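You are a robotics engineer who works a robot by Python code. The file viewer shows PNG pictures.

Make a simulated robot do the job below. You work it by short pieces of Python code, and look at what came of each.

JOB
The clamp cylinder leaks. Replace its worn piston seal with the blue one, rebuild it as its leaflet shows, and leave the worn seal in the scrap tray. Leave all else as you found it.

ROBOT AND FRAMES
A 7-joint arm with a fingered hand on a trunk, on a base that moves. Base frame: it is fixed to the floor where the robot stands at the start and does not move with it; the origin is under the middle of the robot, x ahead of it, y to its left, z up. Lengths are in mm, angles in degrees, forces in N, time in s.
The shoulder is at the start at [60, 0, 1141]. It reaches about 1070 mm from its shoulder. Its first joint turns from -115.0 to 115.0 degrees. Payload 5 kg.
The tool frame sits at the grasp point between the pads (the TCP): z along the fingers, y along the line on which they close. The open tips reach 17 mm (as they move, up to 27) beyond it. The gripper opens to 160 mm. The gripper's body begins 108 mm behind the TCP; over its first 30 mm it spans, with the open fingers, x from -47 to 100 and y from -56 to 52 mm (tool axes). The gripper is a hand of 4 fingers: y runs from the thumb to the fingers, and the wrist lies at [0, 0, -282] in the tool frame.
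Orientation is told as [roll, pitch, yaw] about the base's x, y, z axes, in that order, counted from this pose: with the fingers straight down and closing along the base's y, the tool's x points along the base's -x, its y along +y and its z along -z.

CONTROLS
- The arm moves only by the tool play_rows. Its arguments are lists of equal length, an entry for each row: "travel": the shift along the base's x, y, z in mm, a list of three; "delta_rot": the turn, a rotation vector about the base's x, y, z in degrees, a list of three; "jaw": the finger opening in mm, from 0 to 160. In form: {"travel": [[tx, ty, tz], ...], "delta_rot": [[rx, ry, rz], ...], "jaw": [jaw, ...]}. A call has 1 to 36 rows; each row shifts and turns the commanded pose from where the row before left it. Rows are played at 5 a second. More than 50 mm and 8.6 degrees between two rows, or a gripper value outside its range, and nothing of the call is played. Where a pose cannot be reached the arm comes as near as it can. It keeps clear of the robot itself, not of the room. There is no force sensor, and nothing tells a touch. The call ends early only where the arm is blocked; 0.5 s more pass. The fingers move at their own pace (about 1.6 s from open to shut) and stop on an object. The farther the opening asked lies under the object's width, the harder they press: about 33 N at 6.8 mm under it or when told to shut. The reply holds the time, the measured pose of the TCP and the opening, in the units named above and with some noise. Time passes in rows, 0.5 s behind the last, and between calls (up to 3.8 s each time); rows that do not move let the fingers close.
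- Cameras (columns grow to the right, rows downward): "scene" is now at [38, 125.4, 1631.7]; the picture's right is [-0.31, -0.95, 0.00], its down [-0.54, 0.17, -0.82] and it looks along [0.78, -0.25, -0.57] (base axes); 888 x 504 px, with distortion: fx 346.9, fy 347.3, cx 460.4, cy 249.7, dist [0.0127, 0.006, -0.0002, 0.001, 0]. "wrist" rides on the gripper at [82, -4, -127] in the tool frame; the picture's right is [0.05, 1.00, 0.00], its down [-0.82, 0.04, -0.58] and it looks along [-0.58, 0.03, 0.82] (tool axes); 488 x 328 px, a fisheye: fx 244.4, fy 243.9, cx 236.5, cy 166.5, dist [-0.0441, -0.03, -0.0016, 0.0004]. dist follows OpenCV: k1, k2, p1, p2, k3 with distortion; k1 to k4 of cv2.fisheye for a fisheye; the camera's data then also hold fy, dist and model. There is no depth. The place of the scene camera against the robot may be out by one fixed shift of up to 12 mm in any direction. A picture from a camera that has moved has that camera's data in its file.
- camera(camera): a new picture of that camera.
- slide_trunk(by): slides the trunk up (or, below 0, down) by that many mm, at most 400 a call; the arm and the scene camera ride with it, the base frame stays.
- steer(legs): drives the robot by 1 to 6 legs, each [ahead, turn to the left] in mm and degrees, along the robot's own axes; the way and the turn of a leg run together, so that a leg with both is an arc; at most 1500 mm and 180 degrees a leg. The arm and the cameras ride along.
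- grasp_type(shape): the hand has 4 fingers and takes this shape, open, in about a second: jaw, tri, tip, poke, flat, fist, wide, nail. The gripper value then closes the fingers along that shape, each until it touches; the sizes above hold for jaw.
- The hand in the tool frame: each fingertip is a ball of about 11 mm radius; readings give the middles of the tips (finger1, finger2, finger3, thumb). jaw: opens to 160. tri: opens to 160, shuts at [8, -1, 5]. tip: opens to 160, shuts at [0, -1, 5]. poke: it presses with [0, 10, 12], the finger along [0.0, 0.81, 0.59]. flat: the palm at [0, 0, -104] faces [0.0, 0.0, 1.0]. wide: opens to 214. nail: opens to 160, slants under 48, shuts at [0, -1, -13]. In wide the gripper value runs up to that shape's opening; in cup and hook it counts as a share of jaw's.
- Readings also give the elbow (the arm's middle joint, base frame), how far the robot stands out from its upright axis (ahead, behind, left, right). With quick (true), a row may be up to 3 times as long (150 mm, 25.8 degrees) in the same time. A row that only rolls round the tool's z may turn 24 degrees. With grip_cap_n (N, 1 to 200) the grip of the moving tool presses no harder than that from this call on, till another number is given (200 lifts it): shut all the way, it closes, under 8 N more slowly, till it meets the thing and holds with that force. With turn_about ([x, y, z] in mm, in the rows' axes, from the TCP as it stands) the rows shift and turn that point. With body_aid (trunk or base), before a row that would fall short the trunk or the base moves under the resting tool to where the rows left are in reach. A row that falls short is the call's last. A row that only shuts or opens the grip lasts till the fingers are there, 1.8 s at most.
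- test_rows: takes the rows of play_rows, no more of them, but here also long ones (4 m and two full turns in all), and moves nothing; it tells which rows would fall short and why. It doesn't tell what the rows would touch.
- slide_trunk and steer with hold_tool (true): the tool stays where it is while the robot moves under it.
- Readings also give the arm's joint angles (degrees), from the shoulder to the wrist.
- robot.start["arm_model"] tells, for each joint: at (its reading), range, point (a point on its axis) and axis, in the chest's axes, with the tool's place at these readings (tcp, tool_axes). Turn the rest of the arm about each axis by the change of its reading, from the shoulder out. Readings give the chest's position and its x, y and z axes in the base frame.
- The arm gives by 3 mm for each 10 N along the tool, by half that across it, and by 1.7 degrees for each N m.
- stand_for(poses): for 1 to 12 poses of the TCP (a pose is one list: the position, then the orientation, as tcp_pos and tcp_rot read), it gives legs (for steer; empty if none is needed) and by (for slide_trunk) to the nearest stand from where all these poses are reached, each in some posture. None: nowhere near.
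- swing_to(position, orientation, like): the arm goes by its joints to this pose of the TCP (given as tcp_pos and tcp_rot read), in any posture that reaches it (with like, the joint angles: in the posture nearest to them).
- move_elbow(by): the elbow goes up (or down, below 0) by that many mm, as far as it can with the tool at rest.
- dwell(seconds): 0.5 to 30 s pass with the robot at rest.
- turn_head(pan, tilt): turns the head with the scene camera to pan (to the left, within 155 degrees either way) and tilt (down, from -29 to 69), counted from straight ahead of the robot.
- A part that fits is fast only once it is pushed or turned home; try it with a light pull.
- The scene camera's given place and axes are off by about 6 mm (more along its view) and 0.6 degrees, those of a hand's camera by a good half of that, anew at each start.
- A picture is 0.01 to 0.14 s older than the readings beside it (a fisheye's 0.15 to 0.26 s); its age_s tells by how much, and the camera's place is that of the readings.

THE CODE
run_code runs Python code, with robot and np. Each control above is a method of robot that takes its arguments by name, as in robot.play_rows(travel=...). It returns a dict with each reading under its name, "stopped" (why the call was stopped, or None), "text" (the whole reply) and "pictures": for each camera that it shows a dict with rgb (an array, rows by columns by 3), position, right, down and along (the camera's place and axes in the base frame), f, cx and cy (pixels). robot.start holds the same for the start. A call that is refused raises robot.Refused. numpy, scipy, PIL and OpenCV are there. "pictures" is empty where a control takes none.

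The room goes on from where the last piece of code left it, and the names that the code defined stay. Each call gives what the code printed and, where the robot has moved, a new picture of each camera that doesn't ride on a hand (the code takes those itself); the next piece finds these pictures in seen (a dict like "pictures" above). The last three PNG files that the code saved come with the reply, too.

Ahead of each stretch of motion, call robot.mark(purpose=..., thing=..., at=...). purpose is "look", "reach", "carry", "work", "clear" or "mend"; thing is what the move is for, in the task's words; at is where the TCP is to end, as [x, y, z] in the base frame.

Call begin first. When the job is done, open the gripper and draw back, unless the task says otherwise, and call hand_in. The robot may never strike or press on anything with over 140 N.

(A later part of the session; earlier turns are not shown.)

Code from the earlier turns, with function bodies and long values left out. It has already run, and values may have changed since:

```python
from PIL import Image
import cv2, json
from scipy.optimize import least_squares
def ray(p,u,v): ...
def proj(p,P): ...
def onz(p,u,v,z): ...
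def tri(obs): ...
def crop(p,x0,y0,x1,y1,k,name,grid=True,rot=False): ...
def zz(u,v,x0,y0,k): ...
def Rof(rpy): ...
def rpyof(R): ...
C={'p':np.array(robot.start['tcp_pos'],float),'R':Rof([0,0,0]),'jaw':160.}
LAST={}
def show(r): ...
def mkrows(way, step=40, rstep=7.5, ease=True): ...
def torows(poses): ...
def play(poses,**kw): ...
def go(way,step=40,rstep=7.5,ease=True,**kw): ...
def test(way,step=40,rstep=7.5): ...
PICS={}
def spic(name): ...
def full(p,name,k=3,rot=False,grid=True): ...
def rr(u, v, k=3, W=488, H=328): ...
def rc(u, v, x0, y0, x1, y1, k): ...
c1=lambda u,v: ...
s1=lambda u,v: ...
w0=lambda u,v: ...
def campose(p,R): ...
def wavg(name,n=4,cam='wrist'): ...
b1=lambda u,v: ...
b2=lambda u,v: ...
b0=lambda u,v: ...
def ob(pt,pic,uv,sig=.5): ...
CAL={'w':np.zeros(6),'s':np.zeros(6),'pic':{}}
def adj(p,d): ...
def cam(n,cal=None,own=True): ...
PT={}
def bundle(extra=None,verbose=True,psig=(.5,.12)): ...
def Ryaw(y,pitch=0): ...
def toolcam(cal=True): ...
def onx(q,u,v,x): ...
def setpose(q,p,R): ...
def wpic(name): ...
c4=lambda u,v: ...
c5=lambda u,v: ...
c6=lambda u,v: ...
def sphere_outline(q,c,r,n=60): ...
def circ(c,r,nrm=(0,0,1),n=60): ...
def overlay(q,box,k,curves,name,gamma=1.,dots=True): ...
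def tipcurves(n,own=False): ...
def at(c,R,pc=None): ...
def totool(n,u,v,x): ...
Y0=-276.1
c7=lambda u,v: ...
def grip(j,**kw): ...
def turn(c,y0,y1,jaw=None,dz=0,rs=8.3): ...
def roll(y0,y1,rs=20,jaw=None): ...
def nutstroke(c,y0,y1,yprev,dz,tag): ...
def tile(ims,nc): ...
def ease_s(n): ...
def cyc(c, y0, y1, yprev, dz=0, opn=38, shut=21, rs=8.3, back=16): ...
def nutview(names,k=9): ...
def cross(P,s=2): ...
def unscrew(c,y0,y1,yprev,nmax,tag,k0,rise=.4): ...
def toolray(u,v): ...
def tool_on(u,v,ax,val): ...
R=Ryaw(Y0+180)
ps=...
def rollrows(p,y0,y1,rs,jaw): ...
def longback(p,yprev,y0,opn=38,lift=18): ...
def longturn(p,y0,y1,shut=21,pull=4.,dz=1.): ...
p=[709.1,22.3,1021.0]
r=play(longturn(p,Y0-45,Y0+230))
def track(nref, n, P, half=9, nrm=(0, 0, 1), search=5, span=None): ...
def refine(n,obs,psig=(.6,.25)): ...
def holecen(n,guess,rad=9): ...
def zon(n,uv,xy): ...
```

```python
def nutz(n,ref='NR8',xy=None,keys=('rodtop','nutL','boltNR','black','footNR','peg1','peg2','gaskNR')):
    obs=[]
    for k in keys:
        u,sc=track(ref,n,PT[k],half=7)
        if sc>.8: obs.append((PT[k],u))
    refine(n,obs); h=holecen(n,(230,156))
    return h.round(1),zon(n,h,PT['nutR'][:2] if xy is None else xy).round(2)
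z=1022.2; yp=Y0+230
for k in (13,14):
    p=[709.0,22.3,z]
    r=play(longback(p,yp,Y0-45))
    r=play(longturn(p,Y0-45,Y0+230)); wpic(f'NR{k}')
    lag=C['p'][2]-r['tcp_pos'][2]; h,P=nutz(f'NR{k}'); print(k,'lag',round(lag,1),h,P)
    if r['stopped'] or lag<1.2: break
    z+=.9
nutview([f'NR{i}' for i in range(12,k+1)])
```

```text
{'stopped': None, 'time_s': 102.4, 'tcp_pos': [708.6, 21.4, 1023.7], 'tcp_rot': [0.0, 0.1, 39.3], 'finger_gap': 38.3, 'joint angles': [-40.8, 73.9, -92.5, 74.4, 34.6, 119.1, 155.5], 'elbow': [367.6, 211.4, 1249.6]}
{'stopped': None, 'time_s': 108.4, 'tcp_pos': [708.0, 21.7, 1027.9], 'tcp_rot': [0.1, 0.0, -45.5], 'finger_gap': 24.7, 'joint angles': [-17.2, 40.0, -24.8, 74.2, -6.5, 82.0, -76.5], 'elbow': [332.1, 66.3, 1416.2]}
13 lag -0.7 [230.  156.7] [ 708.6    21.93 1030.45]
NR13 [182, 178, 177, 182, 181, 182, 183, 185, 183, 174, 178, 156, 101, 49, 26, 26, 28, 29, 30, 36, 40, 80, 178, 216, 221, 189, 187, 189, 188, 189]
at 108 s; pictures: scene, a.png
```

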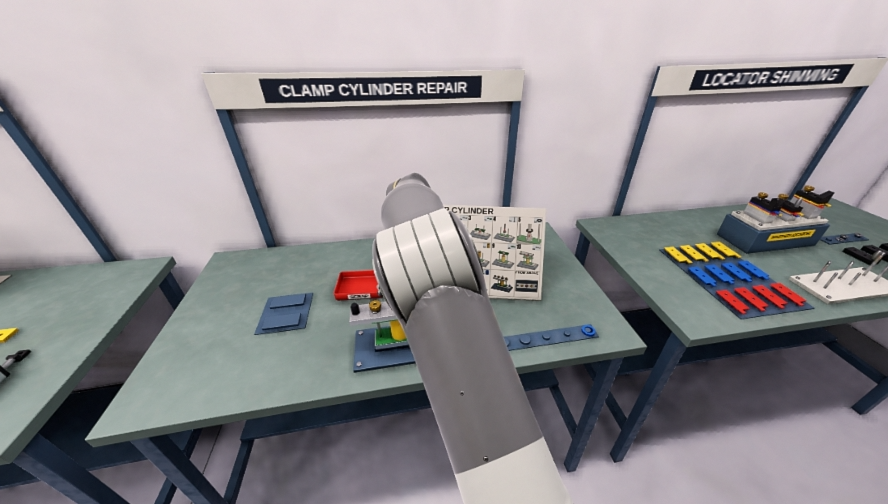

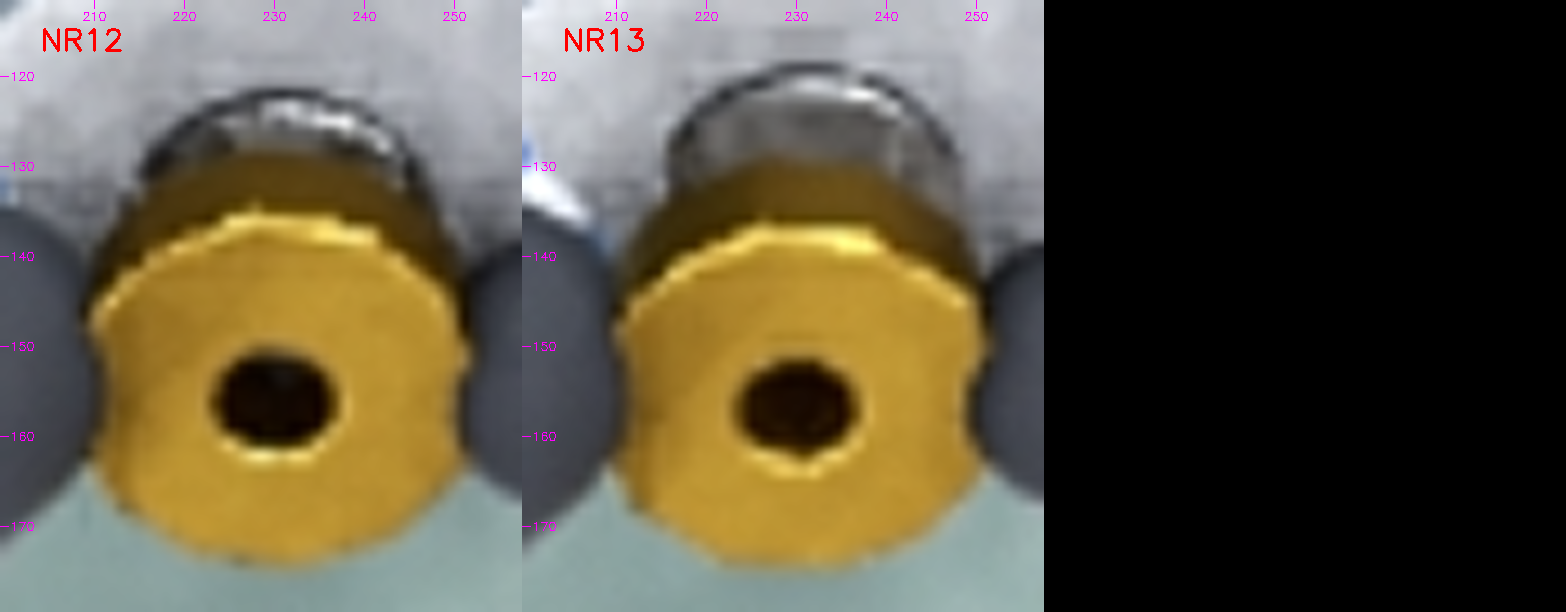

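```python
print({k:PT[k].round(1) for k in ('peg1','peg2','peg3','peg4','peg5','seal')})
robot.mark(purpose='carry',thing='right nut',at=[636.3,-202,876])
r=go([([709,22.3,1040],None,21),([705,12,1056],None,21)],step=12)
wpic('NRl')
r=go([([680,-60,1050],Ryaw(-66),21),([642,-185,960],Ryaw(-96),21),([636.2,-202,897],Ryaw(-96),21)],step=38)
r=play([(C['p'],C['R'],21)])
wpic('NRp')
full(PICS['NRl'],'a.png'); overlay(cam('NRp'),(130,20,330,300),5,[circ(PT[k],16.5) for k in ('peg1','peg2','peg3')]+[circ(PT['peg4'],11),circ(PT['peg5'],8),circ(PT['seal'],15)],'b.png')
```

```text
{'peg1': array([ 642.5, -137.2,  858.5]), 'peg2': array([ 635.9, -202. ,  858.5]), 'peg3': array([ 628.9, -266.7,  859.3]), 'peg4': array([ 622. , -331.7,  859.1]), 'peg5': array([ 614.6, -399.1,  856.2]), 'seal': array([ 606.6, -464.4,  858.8])}
{'stopped': None, 'time_s': 109.8, 'tcp_pos': [705.1, 10.4, 1058.0], 'tcp_rot': [0.2, 0.0, -45.6], 'finger_gap': 24.7, 'joint angles': [-16.4, 38.0, -25.1, 73.2, -8.7, 85.6, -78.2], 'elbow': [318.5, 57.9, 1422.4]}
{'stopped': None, 'time_s': 112.4, 'tcp_pos': [637.4, -202.6, 896.8], 'tcp_rot': [0.1, 0.0, -95.4], 'finger_gap': 24.7, 'joint angles': [-3.5, 46.4, -33.4, 89.1, 12.9, 62.7, -51.3], 'elbow': [364.6, -2.4, 1383.4]}
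{'stopped': None, 'time_s': 112.7, 'tcp_pos': [637.4, -202.7, 896.9], 'tcp_rot': [0.1, 0.0, -95.4], 'finger_gap': 24.7, 'joint angles': [-3.5, 46.4, -33.4, 89.1, 12.9, 62.7, -51.3], 'elbow': [361.8, -5.2, 1383.3]}
at 113 s; pictures: scene, a.png, b.png
```

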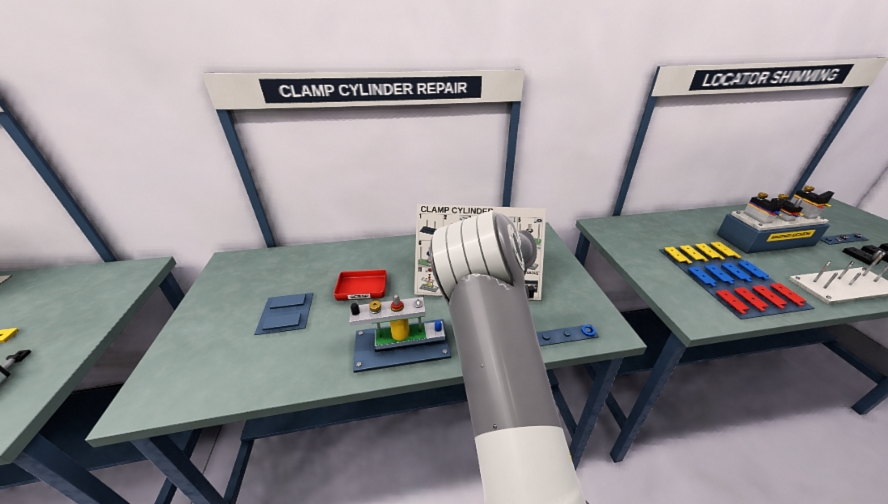

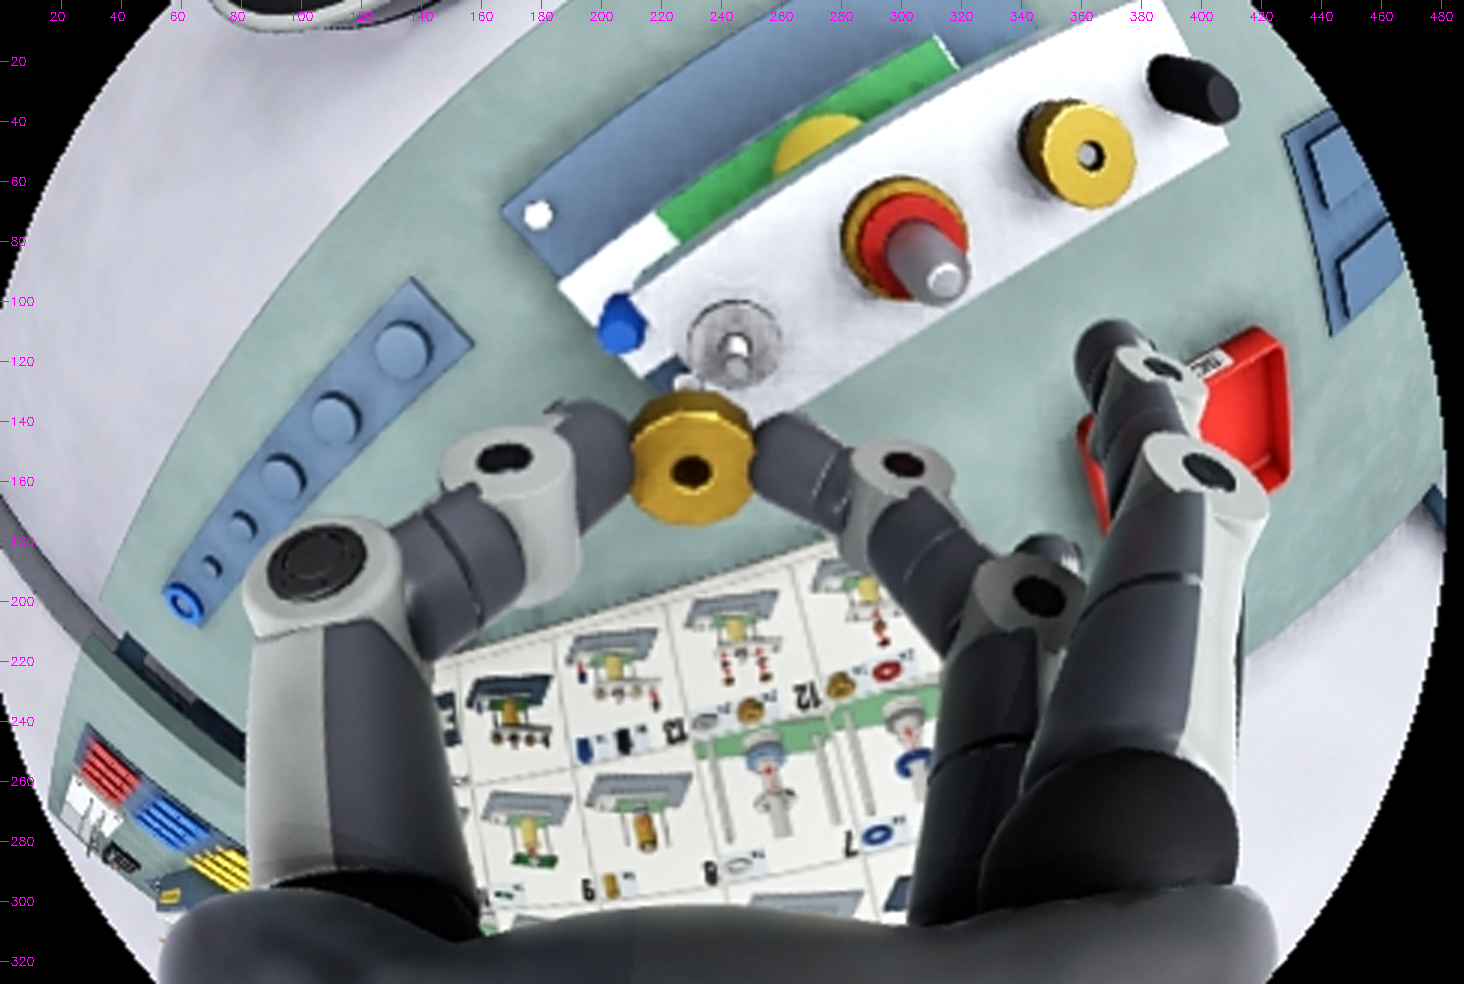

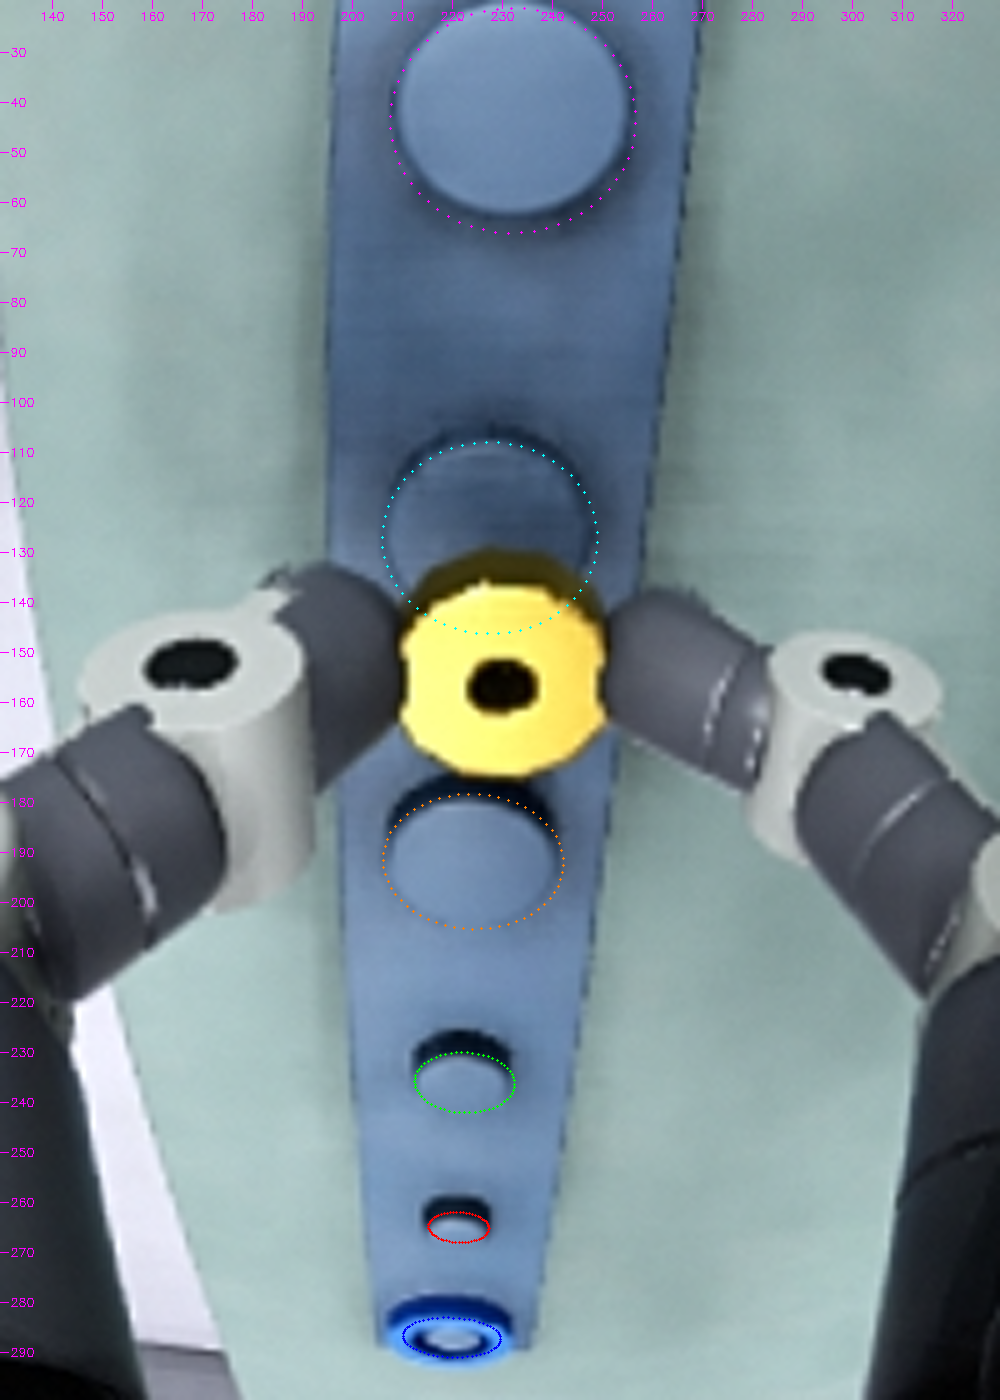

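```python
cp=lambda u,v: zz(u,v,130,20,5)
ob('peg1','NRp',cp(513,107),.5);ob('peg3','NRp',cp(474,865),.5);ob('peg4','NRp',cp(463,1083),.5);ob('peg5','NRp',cp(456,1230),.5);ob('seal','NRp',cp(450,1339),.6)
for k,uv in dict(rodtop=(942,277),nutL=(1090,154),boltNR=(538,214),footNR=(557,286),peg1=(403,352),peg2=(335,420),peg3=(280,479),peg4=(240,528),seal=(181,604),black=(1222,100),headFL=(1229,143)).items(): ob(k,'NRl',w0(*uv),.6)
for k in ('NR8','NR9','NR11','NR12','NR13'): CAL['pic'].pop(k,None)
def flat(P,cal):
    z=[P[k][2] for k in ('peg1','peg2','peg3','peg4','peg5')]; return [(a-z[0])/.2 for a in z[1:]]
bundle(extra=flat,verbose=['nutR','nutL','rodtop','headNR','black','peg1','peg2','peg3','peg4','peg5','seal','restNL','restNR'],psig=(.5,.15))
PN2=np.array([635.2,-201.0,874.3])
r=go([([635.3,-201,880],None,21),(PN2,None,21)],step=7)
r=play([(C['p'],C['R'],21)])
```

```text
w [ 3.16  0.06 -2.56 -0.21  0.53  0.27] +- [0.34 1.07 1.32 0.09 0.11 0.12] s [  0.61 -10.39  -2.63  -0.02   0.04  -1.  ] cost 73.4 264
nutL [ 721.   131.6 1018.9] [0.5 0.6 1.8] {'W1': 0.3, 'W2': 0.7, 'S1': 0.4, 'W5': 0.1, 'W6': 0.4, 'NRl': 0.5}
nutR [ 709.1   22.4 1018.6] [0.3 0.3 1.8] {'W1': 0.5, 'S1': 0.4, 'W4': 0.1, 'W5': 0.1, 'W6': 0.1, 'W7': 0.2}
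headNR [679.6  10.4 998.7] [0.4 0.3 1.8] {'W1': 0.6, 'W2': 0.3, 'S1': 0.3, 'W4': 0.4, 'W5': 0.1, 'W6': 0.2, 'W7': 1.0}
rodtop [ 715.    77.  1039.4] [0.4 0.4 1.7] {'W1': 0.2, 'W2': 0.3, 'W4': 0.4, 'W5': 0.1, 'W6': 0.1, 'W7': 0.5, 'NRl': 0.6}
black [ 726.7  180.9 1026. ] [0.7 0.9 1.8] {'W1': 1.4, 'W2': 0.3, 'W5': 0.4, 'W6': 0.2, 'NRl': 1.0}
restNL [875.4 481.  852.4] [2.4 2.2 2.9] {'W0': 0.4, 'S1': 0.2, 'W2': 0.7, 'W6': 0.4}
restNR [859.2 340.9 852.4] [2.  1.6 2.8] {'W0': 0.3, 'S1': 0.1, 'W6': 0.4}
peg1 [ 642.5 -136.1  860. ] [0.5 0.5 1.9] {'W1': 0.5, 'W2': 0.4, 'W0': 0.8, 'S1': 0.1, 'W4': 0.3, 'W5': 0.6, 'NRp': 0.4, 'NRl': 0.5}
peg2 [ 635.7 -200.8  860. ] [0.7 0.8 1.9] {'W1': 0.6, 'W2': 0.1, 'S1': 0.2, 'W4': 0.1, 'W5': 0.8, 'NRl': 0.2}
peg3 [ 628.8 -266.1  860. ] [0.7 0.9 1.9] {'W1': 0.1, 'W2': 0.3, 'S1': 0.3, 'W4': 0.3, 'W5': 0.6, 'NRp': 0.3, 'NRl': 0.5}
peg4 [ 621.7 -330.4  860. ] [0.9 1.2 1.9] {'W1': 0.4, 'W2': 0.5, 'S1': 0.5, 'W4': 0.4, 'NRp': 0.1, 'NRl': 0.3}
peg5 [ 614.2 -394.5  860. ] [1.  1.5 1.9] {'W1': 0.5, 'W2': 0.4, 'W4': 0.6, 'W5': 0.5, 'NRp': 0.1}
seal [ 606.1 -461.9  860.4] [1.2 2.2 2.3] {'W1': 0.2, 'W2': 0.4, 'S1': 0.3, 'W4': 0.3, 'W5': 0.2, 'NRp': 0.0, 'NRl': 0.4}
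{'stopped': None, 'time_s': 114.0, 'tcp_pos': [635.2, -201.8, 879.8], 'tcp_rot': [0.3, 0.1, -95.3], 'finger_gap': 25.0, 'joint angles': [-3.9, 47.9, -33.7, 89.9, 15.4, 60.5, -51.8], 'elbow': [371.4, 2.3, 1376.9]}
{'stopped': None, 'time_s': 114.2, 'tcp_pos': [635.3, -202.0, 879.7], 'tcp_rot': [0.3, 0.1, -95.4], 'finger_gap': 24.9, 'joint angles': [-3.8, 48.0, -33.7, 89.8, 15.4, 60.5, -51.8], 'elbow': [371.4, 2.3, 1376.9]}
at 114 s; pictures: scene
```

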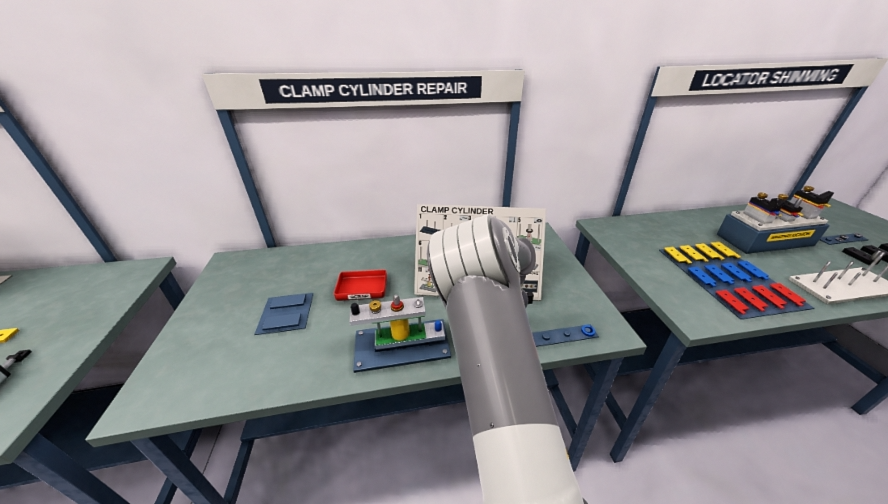

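```python
wpic('NRd0')
p=np.array([635.3,-201.5,879.6])
robot.mark(purpose='clear',thing='right nut',at=[635.3,-201.5,900])
r=play([(p,C['R'],21),(p,C['R'],21),(p,C['R'],38),(p,C['R'],38)]); print(r['fingertips'])
wpic('NRd')
a=overlay(cam('NRd0'),(160,100,300,200),8,[circ(PT['peg2'],15.5)],None);b=overlay(cam('NRd'),(160,100,300,200),8,[circ(PT['peg2'],15.5),circ([635.3,-201.5,880],14.3)],None)
Image.fromarray(tile([a,b],1)).save('a.png')
h=holecen('NRd',(230,157));print(h,zon('NRd',h,[635.3,-201.5]))
```

```text
{'stopped': None, 'time_s': 116.0, 'tcp_pos': [634.4, -201.7, 880.6], 'tcp_rot': [0.2, 0.1, -95.3], 'finger_gap': 38.0, 'joint angles': [-3.8, 47.8, -33.7, 89.7, 15.1, 60.9, -51.8], 'elbow': [372.8, -3.1, 1375.5]}
[[30.1, 122.7, -13.1], [0.1, 29.3, 6.2], [-30.7, 124.1, -13.7], [-0.4, -30.7, 4.8]]
[229.74280041 156.29875948] [ 635.06397461 -201.48386282  881.73327994]
at 116 s; pictures: scene, a.png
```

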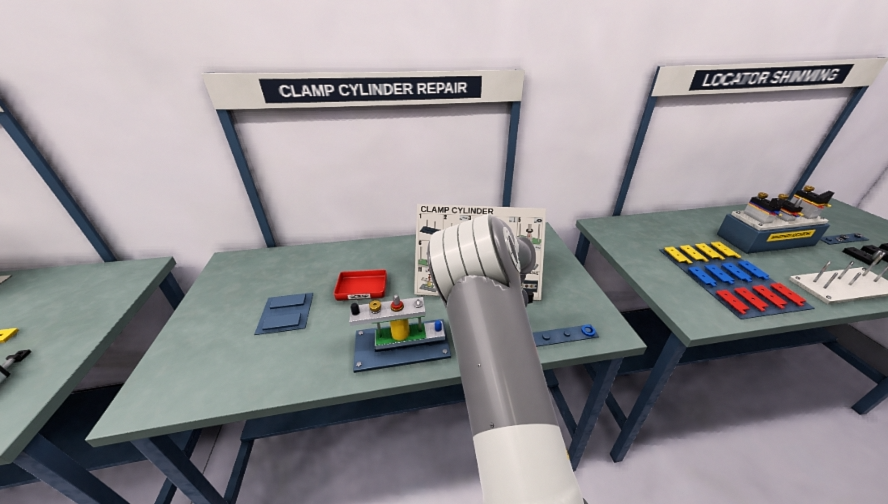

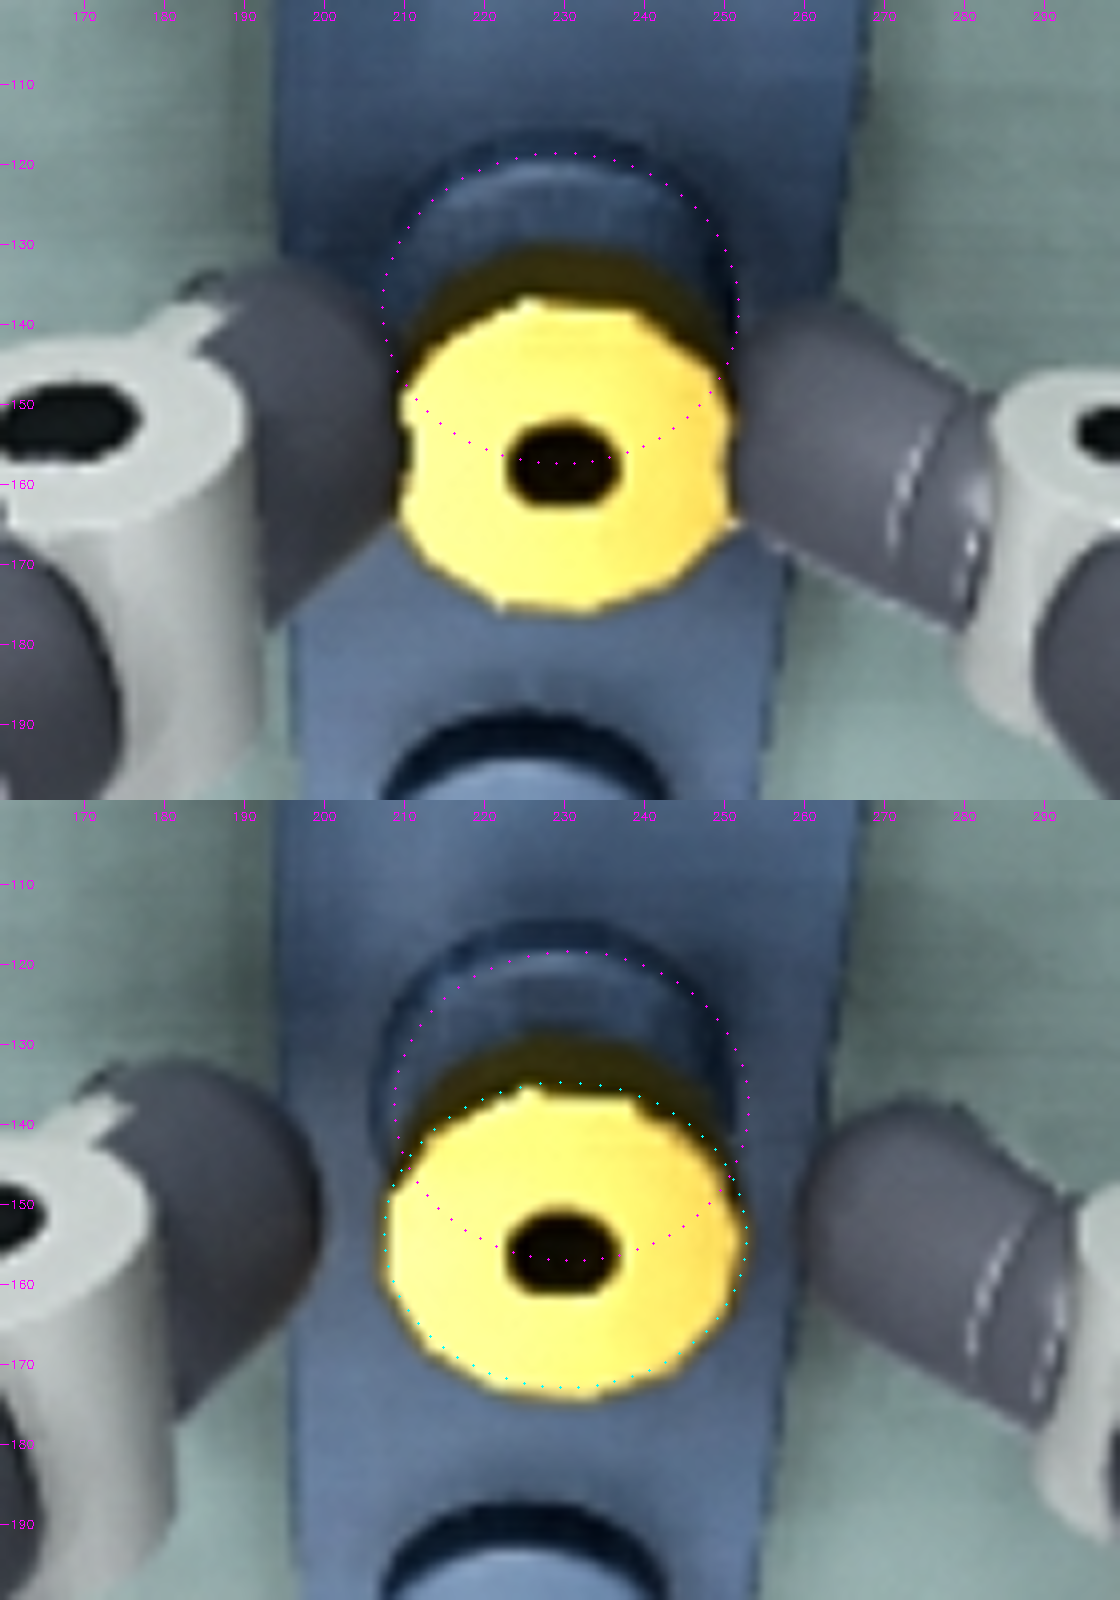

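```python
PARK={'nutR':dict(p=np.array([634.9,-201.6,880.0]),yaw=-96)}
Y1=-96.1
robot.mark(purpose='reach',thing='left nut',at=[721,131.6,1017.5])
r=go([([636,-200,915],None,37),([660,-130,1020],Ryaw(-110),37),([700,20,1078],Ryaw(-135),37),([719,115,1070],Ryaw(-152),37),([721,131.6,1046],Ryaw(Y1-61),37)],step=42)
r=play([(C['p'],C['R'],37)])
wpic('NL0')
overlay(cam('NL0'),(90,30,400,250),5,[circ(PT['nutL'],14.3),circ(PT['nutL'],4.2),circ(PT['rodtop'],4),circ(PT['black'],6),circ([*PT['nutR'][:2],1001.2],12.5),circ([*PT['nutR'][:2],1015],3),cross(PT['headFL']),cross(PT['headNL']),cross(PT['headNR']),cross(PT['headFR']),cross(PT['boltFL']),cross(PT['boltFR'])],'a.png',1.2)
```

```text
{'stopped': None, 'time_s': 119.5, 'tcp_pos': [720.4, 131.4, 1047.1], 'tcp_rot': [0.2, 0.2, -156.9], 'finger_gap': 38.2, 'joint angles': [-38.2, 50.9, -52.6, 65.9, 9.8, 95.6, 28.7], 'elbow': [330.4, 168.9, 1367.3]}
{'stopped': None, 'time_s': 119.8, 'tcp_pos': [720.4, 131.3, 1047.1], 'tcp_rot': [0.2, 0.1, -156.9], 'finger_gap': 38.2, 'joint angles': [-38.2, 50.9, -52.6, 65.9, 9.8, 95.6, 28.7], 'elbow': [330.4, 168.9, 1367.3]}
at 120 s; pictures: scene, a.png
```

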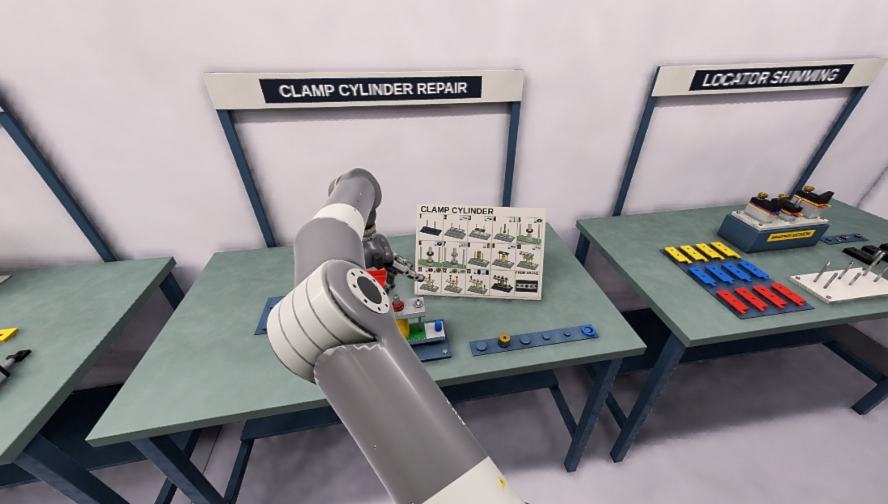

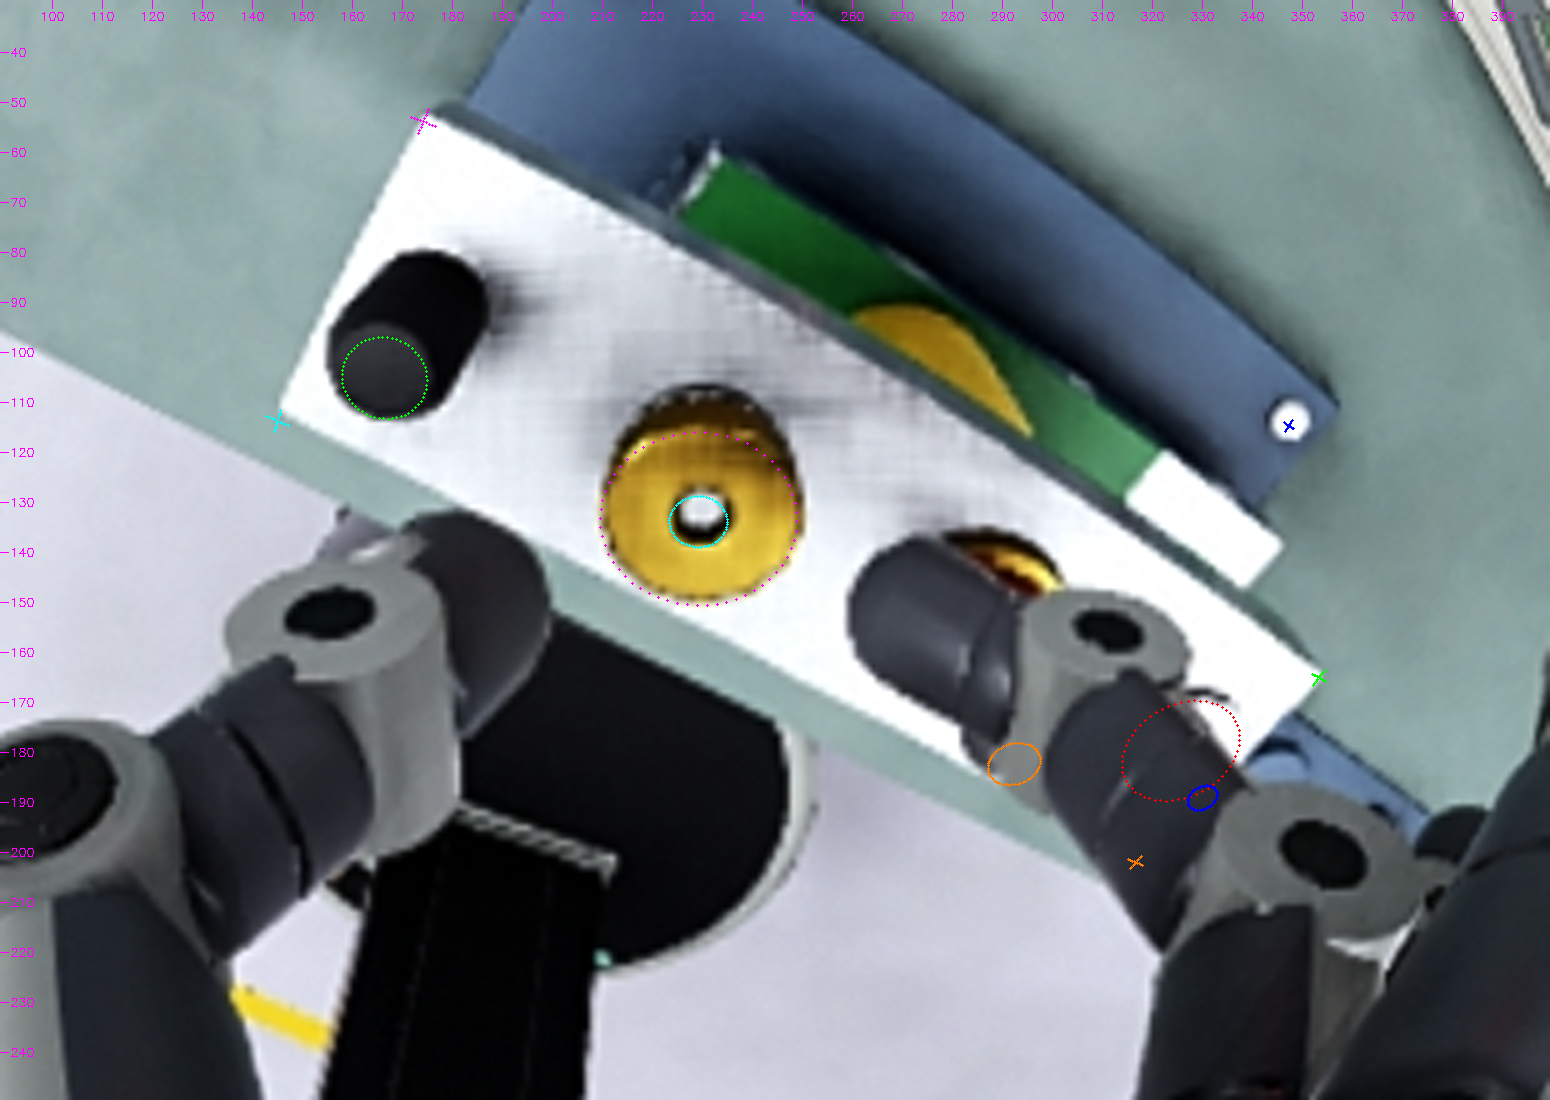

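```python
c_=lambda u,v: zz(u,v,90,30,5)
for k,uv in dict(nutL=(703,514),black=(378,370),headFL=(428,113),headNL=(277,412),headFR=(1324,673),boltFR=(1289,420),footFR=(1284,544),gaskFR=(1167,450),footNR=None).items():
    if uv: ob(k,'NL0',c_(*uv),.4)
bundle(extra=flat,verbose=['nutR','nutL','rodtop','black','headFL','headNL','headFR','headNR','peg2'],psig=(.5,.15))
def prof(tot,rs):
    # row sizes: gentle first and last row (<=8 deg), even in between
    sg=np.sign(tot); m=abs(tot)-16; n=int(np.ceil(m/rs)); return np.cumsum([8]+[m/n]*n+[8])*sg
def shortstroke(p,y0,y1,yprev=None,dz=.42,opn=36,shut=21,rs=18):
    p=np.array(p,float); ps=[]
    if yprev is not None:
        ps.append((LASTP[0].copy(),Ryaw(yprev),opn))
        ps+=[(p,Ryaw(yprev+a),opn) for a in prof(y0-yprev,22)]
        ps.append((p,Ryaw(y0),opn))
    ps.append((p,Ryaw(y0),shut))
    ps+=[(p+[0,0,dz],Ryaw(y0+a),shut) for a in prof(y1-y0,rs)]
    ps.append(ps[-1]); LASTP[0]=ps[-1][0].copy()
    return ps
LASTP=[None]
NL=np.array([*PT['nutL'][:2],1017.0])
r=go([(NL,None,36)],step=11)
robot.mark(purpose='work',thing='left nut',at=list(NL))
r=play(shortstroke(NL,Y1-61,Y1+61)); wpic('NL1'); print(r['fingertips'])
NL[2]+=.42
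r=play(shortstroke(NL,Y1-61,Y1+61,Y1+61)); wpic('NL2'); print(r['fingertips'])
nutview(['NL1','NL2']); full(PICS['NL2'],'b.png')
```

```text
w [ 3.27  0.41 -2.77 -0.22  0.48  0.33] +- [0.33 1.06 1.32 0.09 0.1  0.11] s [  0.18 -10.5   -3.02   0.     0.07  -0.96] cost 79.8 280
nutL [ 721.5  131.5 1019.2] [0.4 0.4 1.7] {'W1': 0.4, 'W2': 0.7, 'S1': 0.4, 'W5': 0.1, 'W6': 0.4, 'NRl': 0.5, 'NL0': 0.3}
nutR [ 709.3   22.4 1019. ] [0.3 0.3 1.7] {'W1': 0.5, 'S1': 0.4, 'W4': 0.1, 'W5': 0.1, 'W6': 0.1, 'W7': 0.2}
headNL [700.6 198.9 999.1] [0.6 0.6 1.8] {'W1': 0.7, 'W2': 0.2, 'S1': 0.6, 'W5': 0.1, 'W6': 0.2, 'NL0': 0.1}
headNR [679.8  10.4 999.1] [0.3 0.3 1.7] {'W1': 0.6, 'W2': 0.3, 'S1': 0.3, 'W4': 0.4, 'W5': 0.1, 'W6': 0.2, 'W7': 1.1}
rodtop [ 715.2   76.9 1039.8] [0.3 0.4 1.7] {'W1': 0.2, 'W2': 0.3, 'W4': 0.3, 'W5': 0.1, 'W6': 0.1, 'W7': 0.5, 'NRl': 0.6}
black [ 726.9  181.7 1026.2] [0.5 0.6 1.8] {'W1': 1.4, 'W2': 0.1, 'W5': 0.4, 'W6': 0.2, 'NRl': 1.5, 'NL0': 0.5}
peg2 [ 635.7 -200.8  860.4] [0.7 0.8 1.9] {'W1': 0.6, 'W2': 0.1, 'S1': 0.2, 'W4': 0.1, 'W5': 0.8, 'NRl': 0.2}
headFR [735.8   4.1 999. ] [0.3 0.3 1.8] {'W4': 0.3, 'W5': 0.5, 'W6': 0.2, 'NL0': 0.2}
headFL [756.2 192.6 999.3] [0.5 0.7 1.8] {'W5': 0.2, 'W6': 0.3, 'NRl': 0.9, 'NL0': 0.2}
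{'stopped': None, 'time_s': 121.1, 'tcp_pos': [721.0, 132.6, 1017.9], 'tcp_rot': [0.2, 0.1, -156.9], 'finger_gap': 36.0, 'joint angles': [-38.2, 52.4, -51.8, 67.7, 12.3, 91.9, 29.5], 'elbow': [334.9, 173.8, 1359.1]}
{'stopped': None, 'time_s': 124.2, 'tcp_pos': [721.3, 132.6, 1017.7], 'tcp_rot': [0.1, -0.1, -34.8], 'finger_gap': 24.6, 'joint angles': [-23.9, 44.3, -22.5, 67.7, -7.6, 84.0, -77.6], 'elbow': [337.3, 106.3, 1390.2]}
[[30.1, 103.4, 1.2], [-0.3, 21.2, 4.5], [-30.4, 93.7, 5.2], [-0.1, -22.9, 3.0]]
{'stopped': None, 'time_s': 129.9, 'tcp_pos': [722.1, 130.9, 1017.4], 'tcp_rot': [0.3, 0.1, -34.1], 'finger_gap': 26.6, 'joint angles': [-23.7, 44.4, -22.3, 67.4, -7.9, 84.4, -78.3], 'elbow': [339.7, 103.0, 1391.4]}
[[29.7, 94.8, 3.6], [-0.2, 20.9, 5.3], [-29.7, 105.3, -0.2], [1.0, -24.4, 3.1]]
NL2 [186, 188, 186, 188, 188, 188, 188, 189, 191, 185, 154, 104, 36, 29, 32, 37, 31, 23, 13, 10, 23, 81, 202, 193, 172, 172, 172, 173, 175, 176]
at 130 s; pictures: scene, a.png, b.png
```

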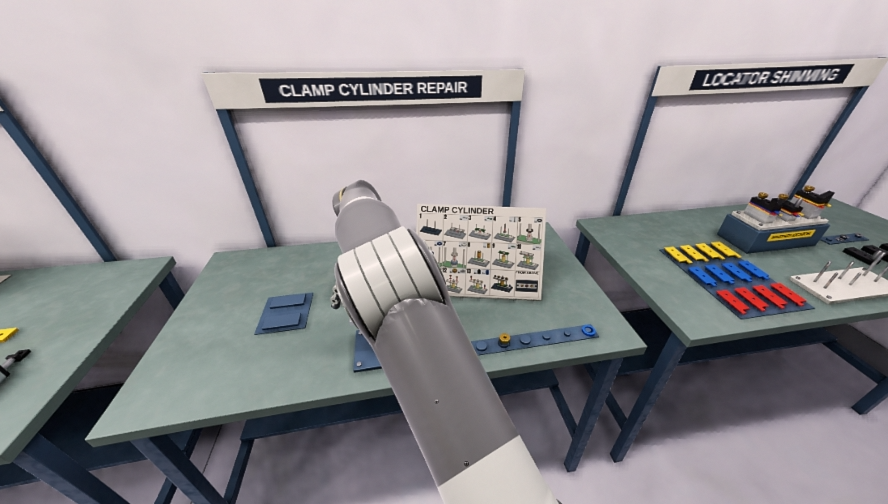

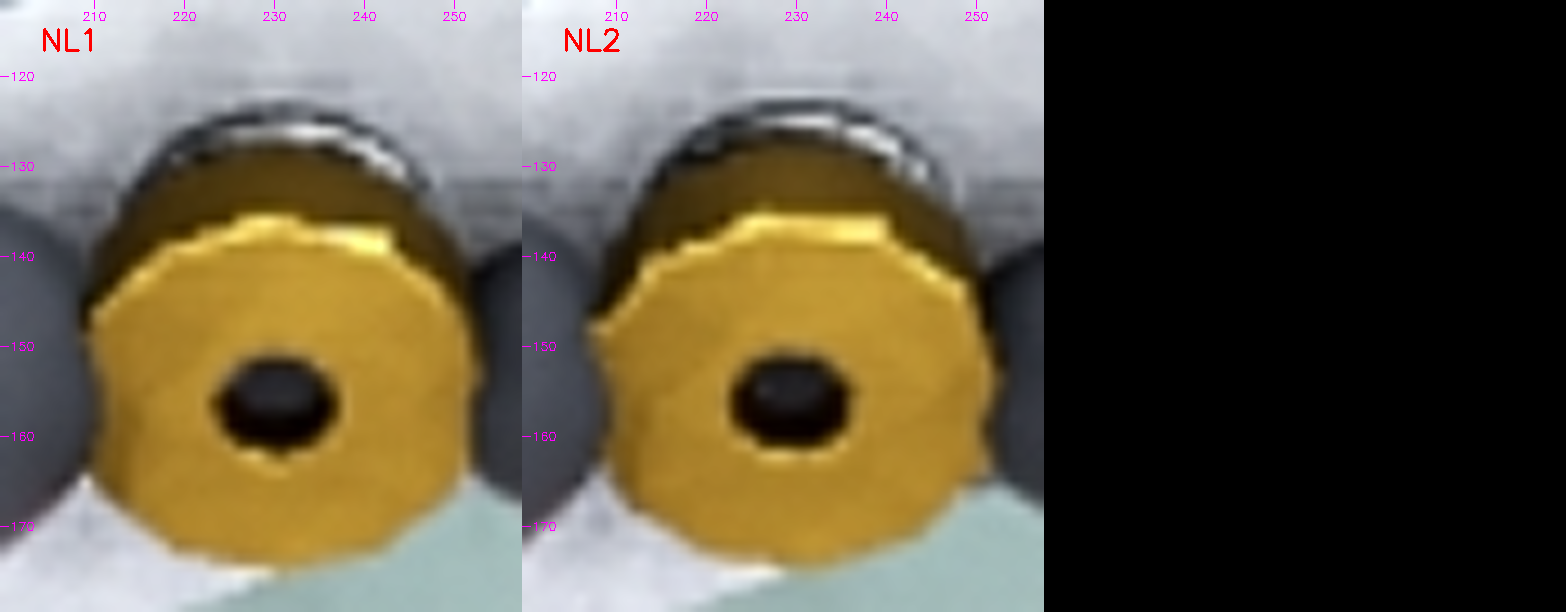

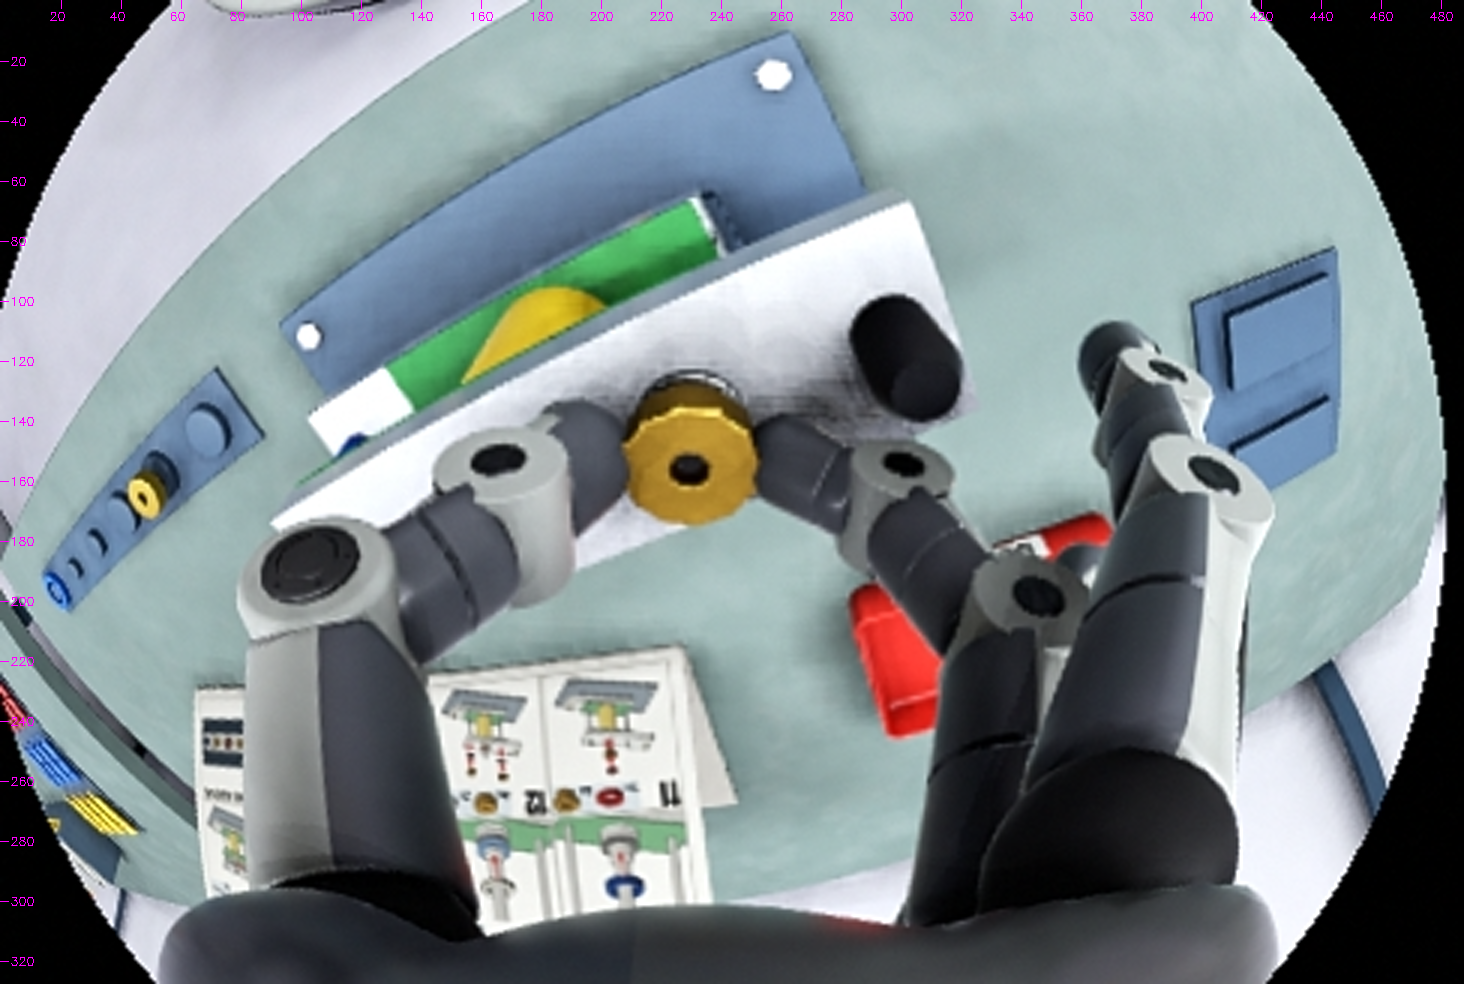

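```python
for k in range(3,12):
    NL[2]+=.42
    r=play(shortstroke(NL,Y1-61,Y1+60,Y1+60 if k>3 else Y1+61)); wpic(f'NL{k}')
    if r['stopped']: break
nutview([f'NL{i}' for i in (3,5,7,9,10,11)])
```

```text
{'stopped': None, 'time_s': 135.6, 'tcp_pos': [721.8, 131.2, 1017.9], 'tcp_rot': [0.2, -0.2, -35.3], 'finger_gap': 26.1, 'joint angles': [-23.6, 44.2, -22.0, 67.7, -8.1, 83.9, -76.8], 'elbow': [336.2, 104.6, 1392.2]}
{'stopped': None, 'time_s': 141.3, 'tcp_pos': [722.1, 131.6, 1018.2], 'tcp_rot': [0.3, 0.0, -35.5], 'finger_gap': 24.0, 'joint angles': [-24.0, 44.4, -22.7, 67.5, -7.4, 84.1, -77.1], 'elbow': [335.9, 106.5, 1392.6]}
{'stopped': None, 'time_s': 146.7, 'tcp_pos': [722.4, 131.1, 1018.9], 'tcp_rot': [0.4, -0.3, -35.3], 'finger_gap': 24.1, 'joint angles': [-23.9, 43.9, -22.4, 68.1, -7.6, 83.4, -76.9], 'elbow': [337.0, 104.6, 1393.3]}
{'stopped': None, 'time_s': 152.3, 'tcp_pos': [724.6, 131.9, 1019.2], 'tcp_rot': [0.3, 0.0, -35.5], 'finger_gap': 25.8, 'joint angles': [-23.4, 44.2, -21.7, 67.5, -8.2, 84.0, -76.5], 'elbow': [338.8, 103.9, 1392.0]}
{'stopped': None, 'time_s': 157.9, 'tcp_pos': [722.4, 131.0, 1021.2], 'tcp_rot': [0.0, 0.2, -35.4], 'finger_gap': 24.0, 'joint angles': [-23.4, 44.3, -21.8, 67.1, -8.6, 84.8, -76.9], 'elbow': [341.6, 105.9, 1390.7]}
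{'stopped': None, 'time_s': 163.7, 'tcp_pos': [722.8, 130.9, 1021.6], 'tcp_rot': [0.2, -0.1, -35.2], 'finger_gap': 25.9, 'joint angles': [-23.3, 44.0, -21.4, 67.5, -8.5, 84.1, -76.6], 'elbow': [336.4, 102.9, 1395.1]}
{'stopped': None, 'time_s': 169.2, 'tcp_pos': [722.5, 130.1, 1021.0], 'tcp_rot': [0.4, 0.2, -35.5], 'finger_gap': 24.7, 'joint angles': [-23.0, 44.0, -21.3, 67.5, -8.5, 84.4, -76.7], 'elbow': [335.4, 101.9, 1394.2]}
{'stopped': None, 'time_s': 174.9, 'tcp_pos': [722.4, 131.4, 1020.0], 'tcp_rot': [0.3, 0.0, -35.3], 'finger_gap': 24.8, 'joint angles': [-22.9, 44.0, -20.9, 67.4, -8.9, 84.2, -76.5], 'elbow': [335.4, 101.9, 1394.2]}
{'stopped': None, 'time_s': 180.9, 'tcp_pos': [722.9, 132.6, 1021.8], 'tcp_rot': [0.2, 0.0, -35.3], 'finger_gap': 26.6, 'joint angles': [-23.0, 43.9, -21.2, 67.3, -8.9, 84.6, -76.7], 'elbow': [336.5, 101.7, 1394.0]}
NL11 [180, 182, 180, 183, 184, 184, 186, 188, 187, 179, 172, 130, 45, 13, 6, 9, 10, 10, 10, 8, 15, 50, 130, 174, 191, 173, 171, 171, 172, 173]
at 181 s; pictures: scene, a.png
```

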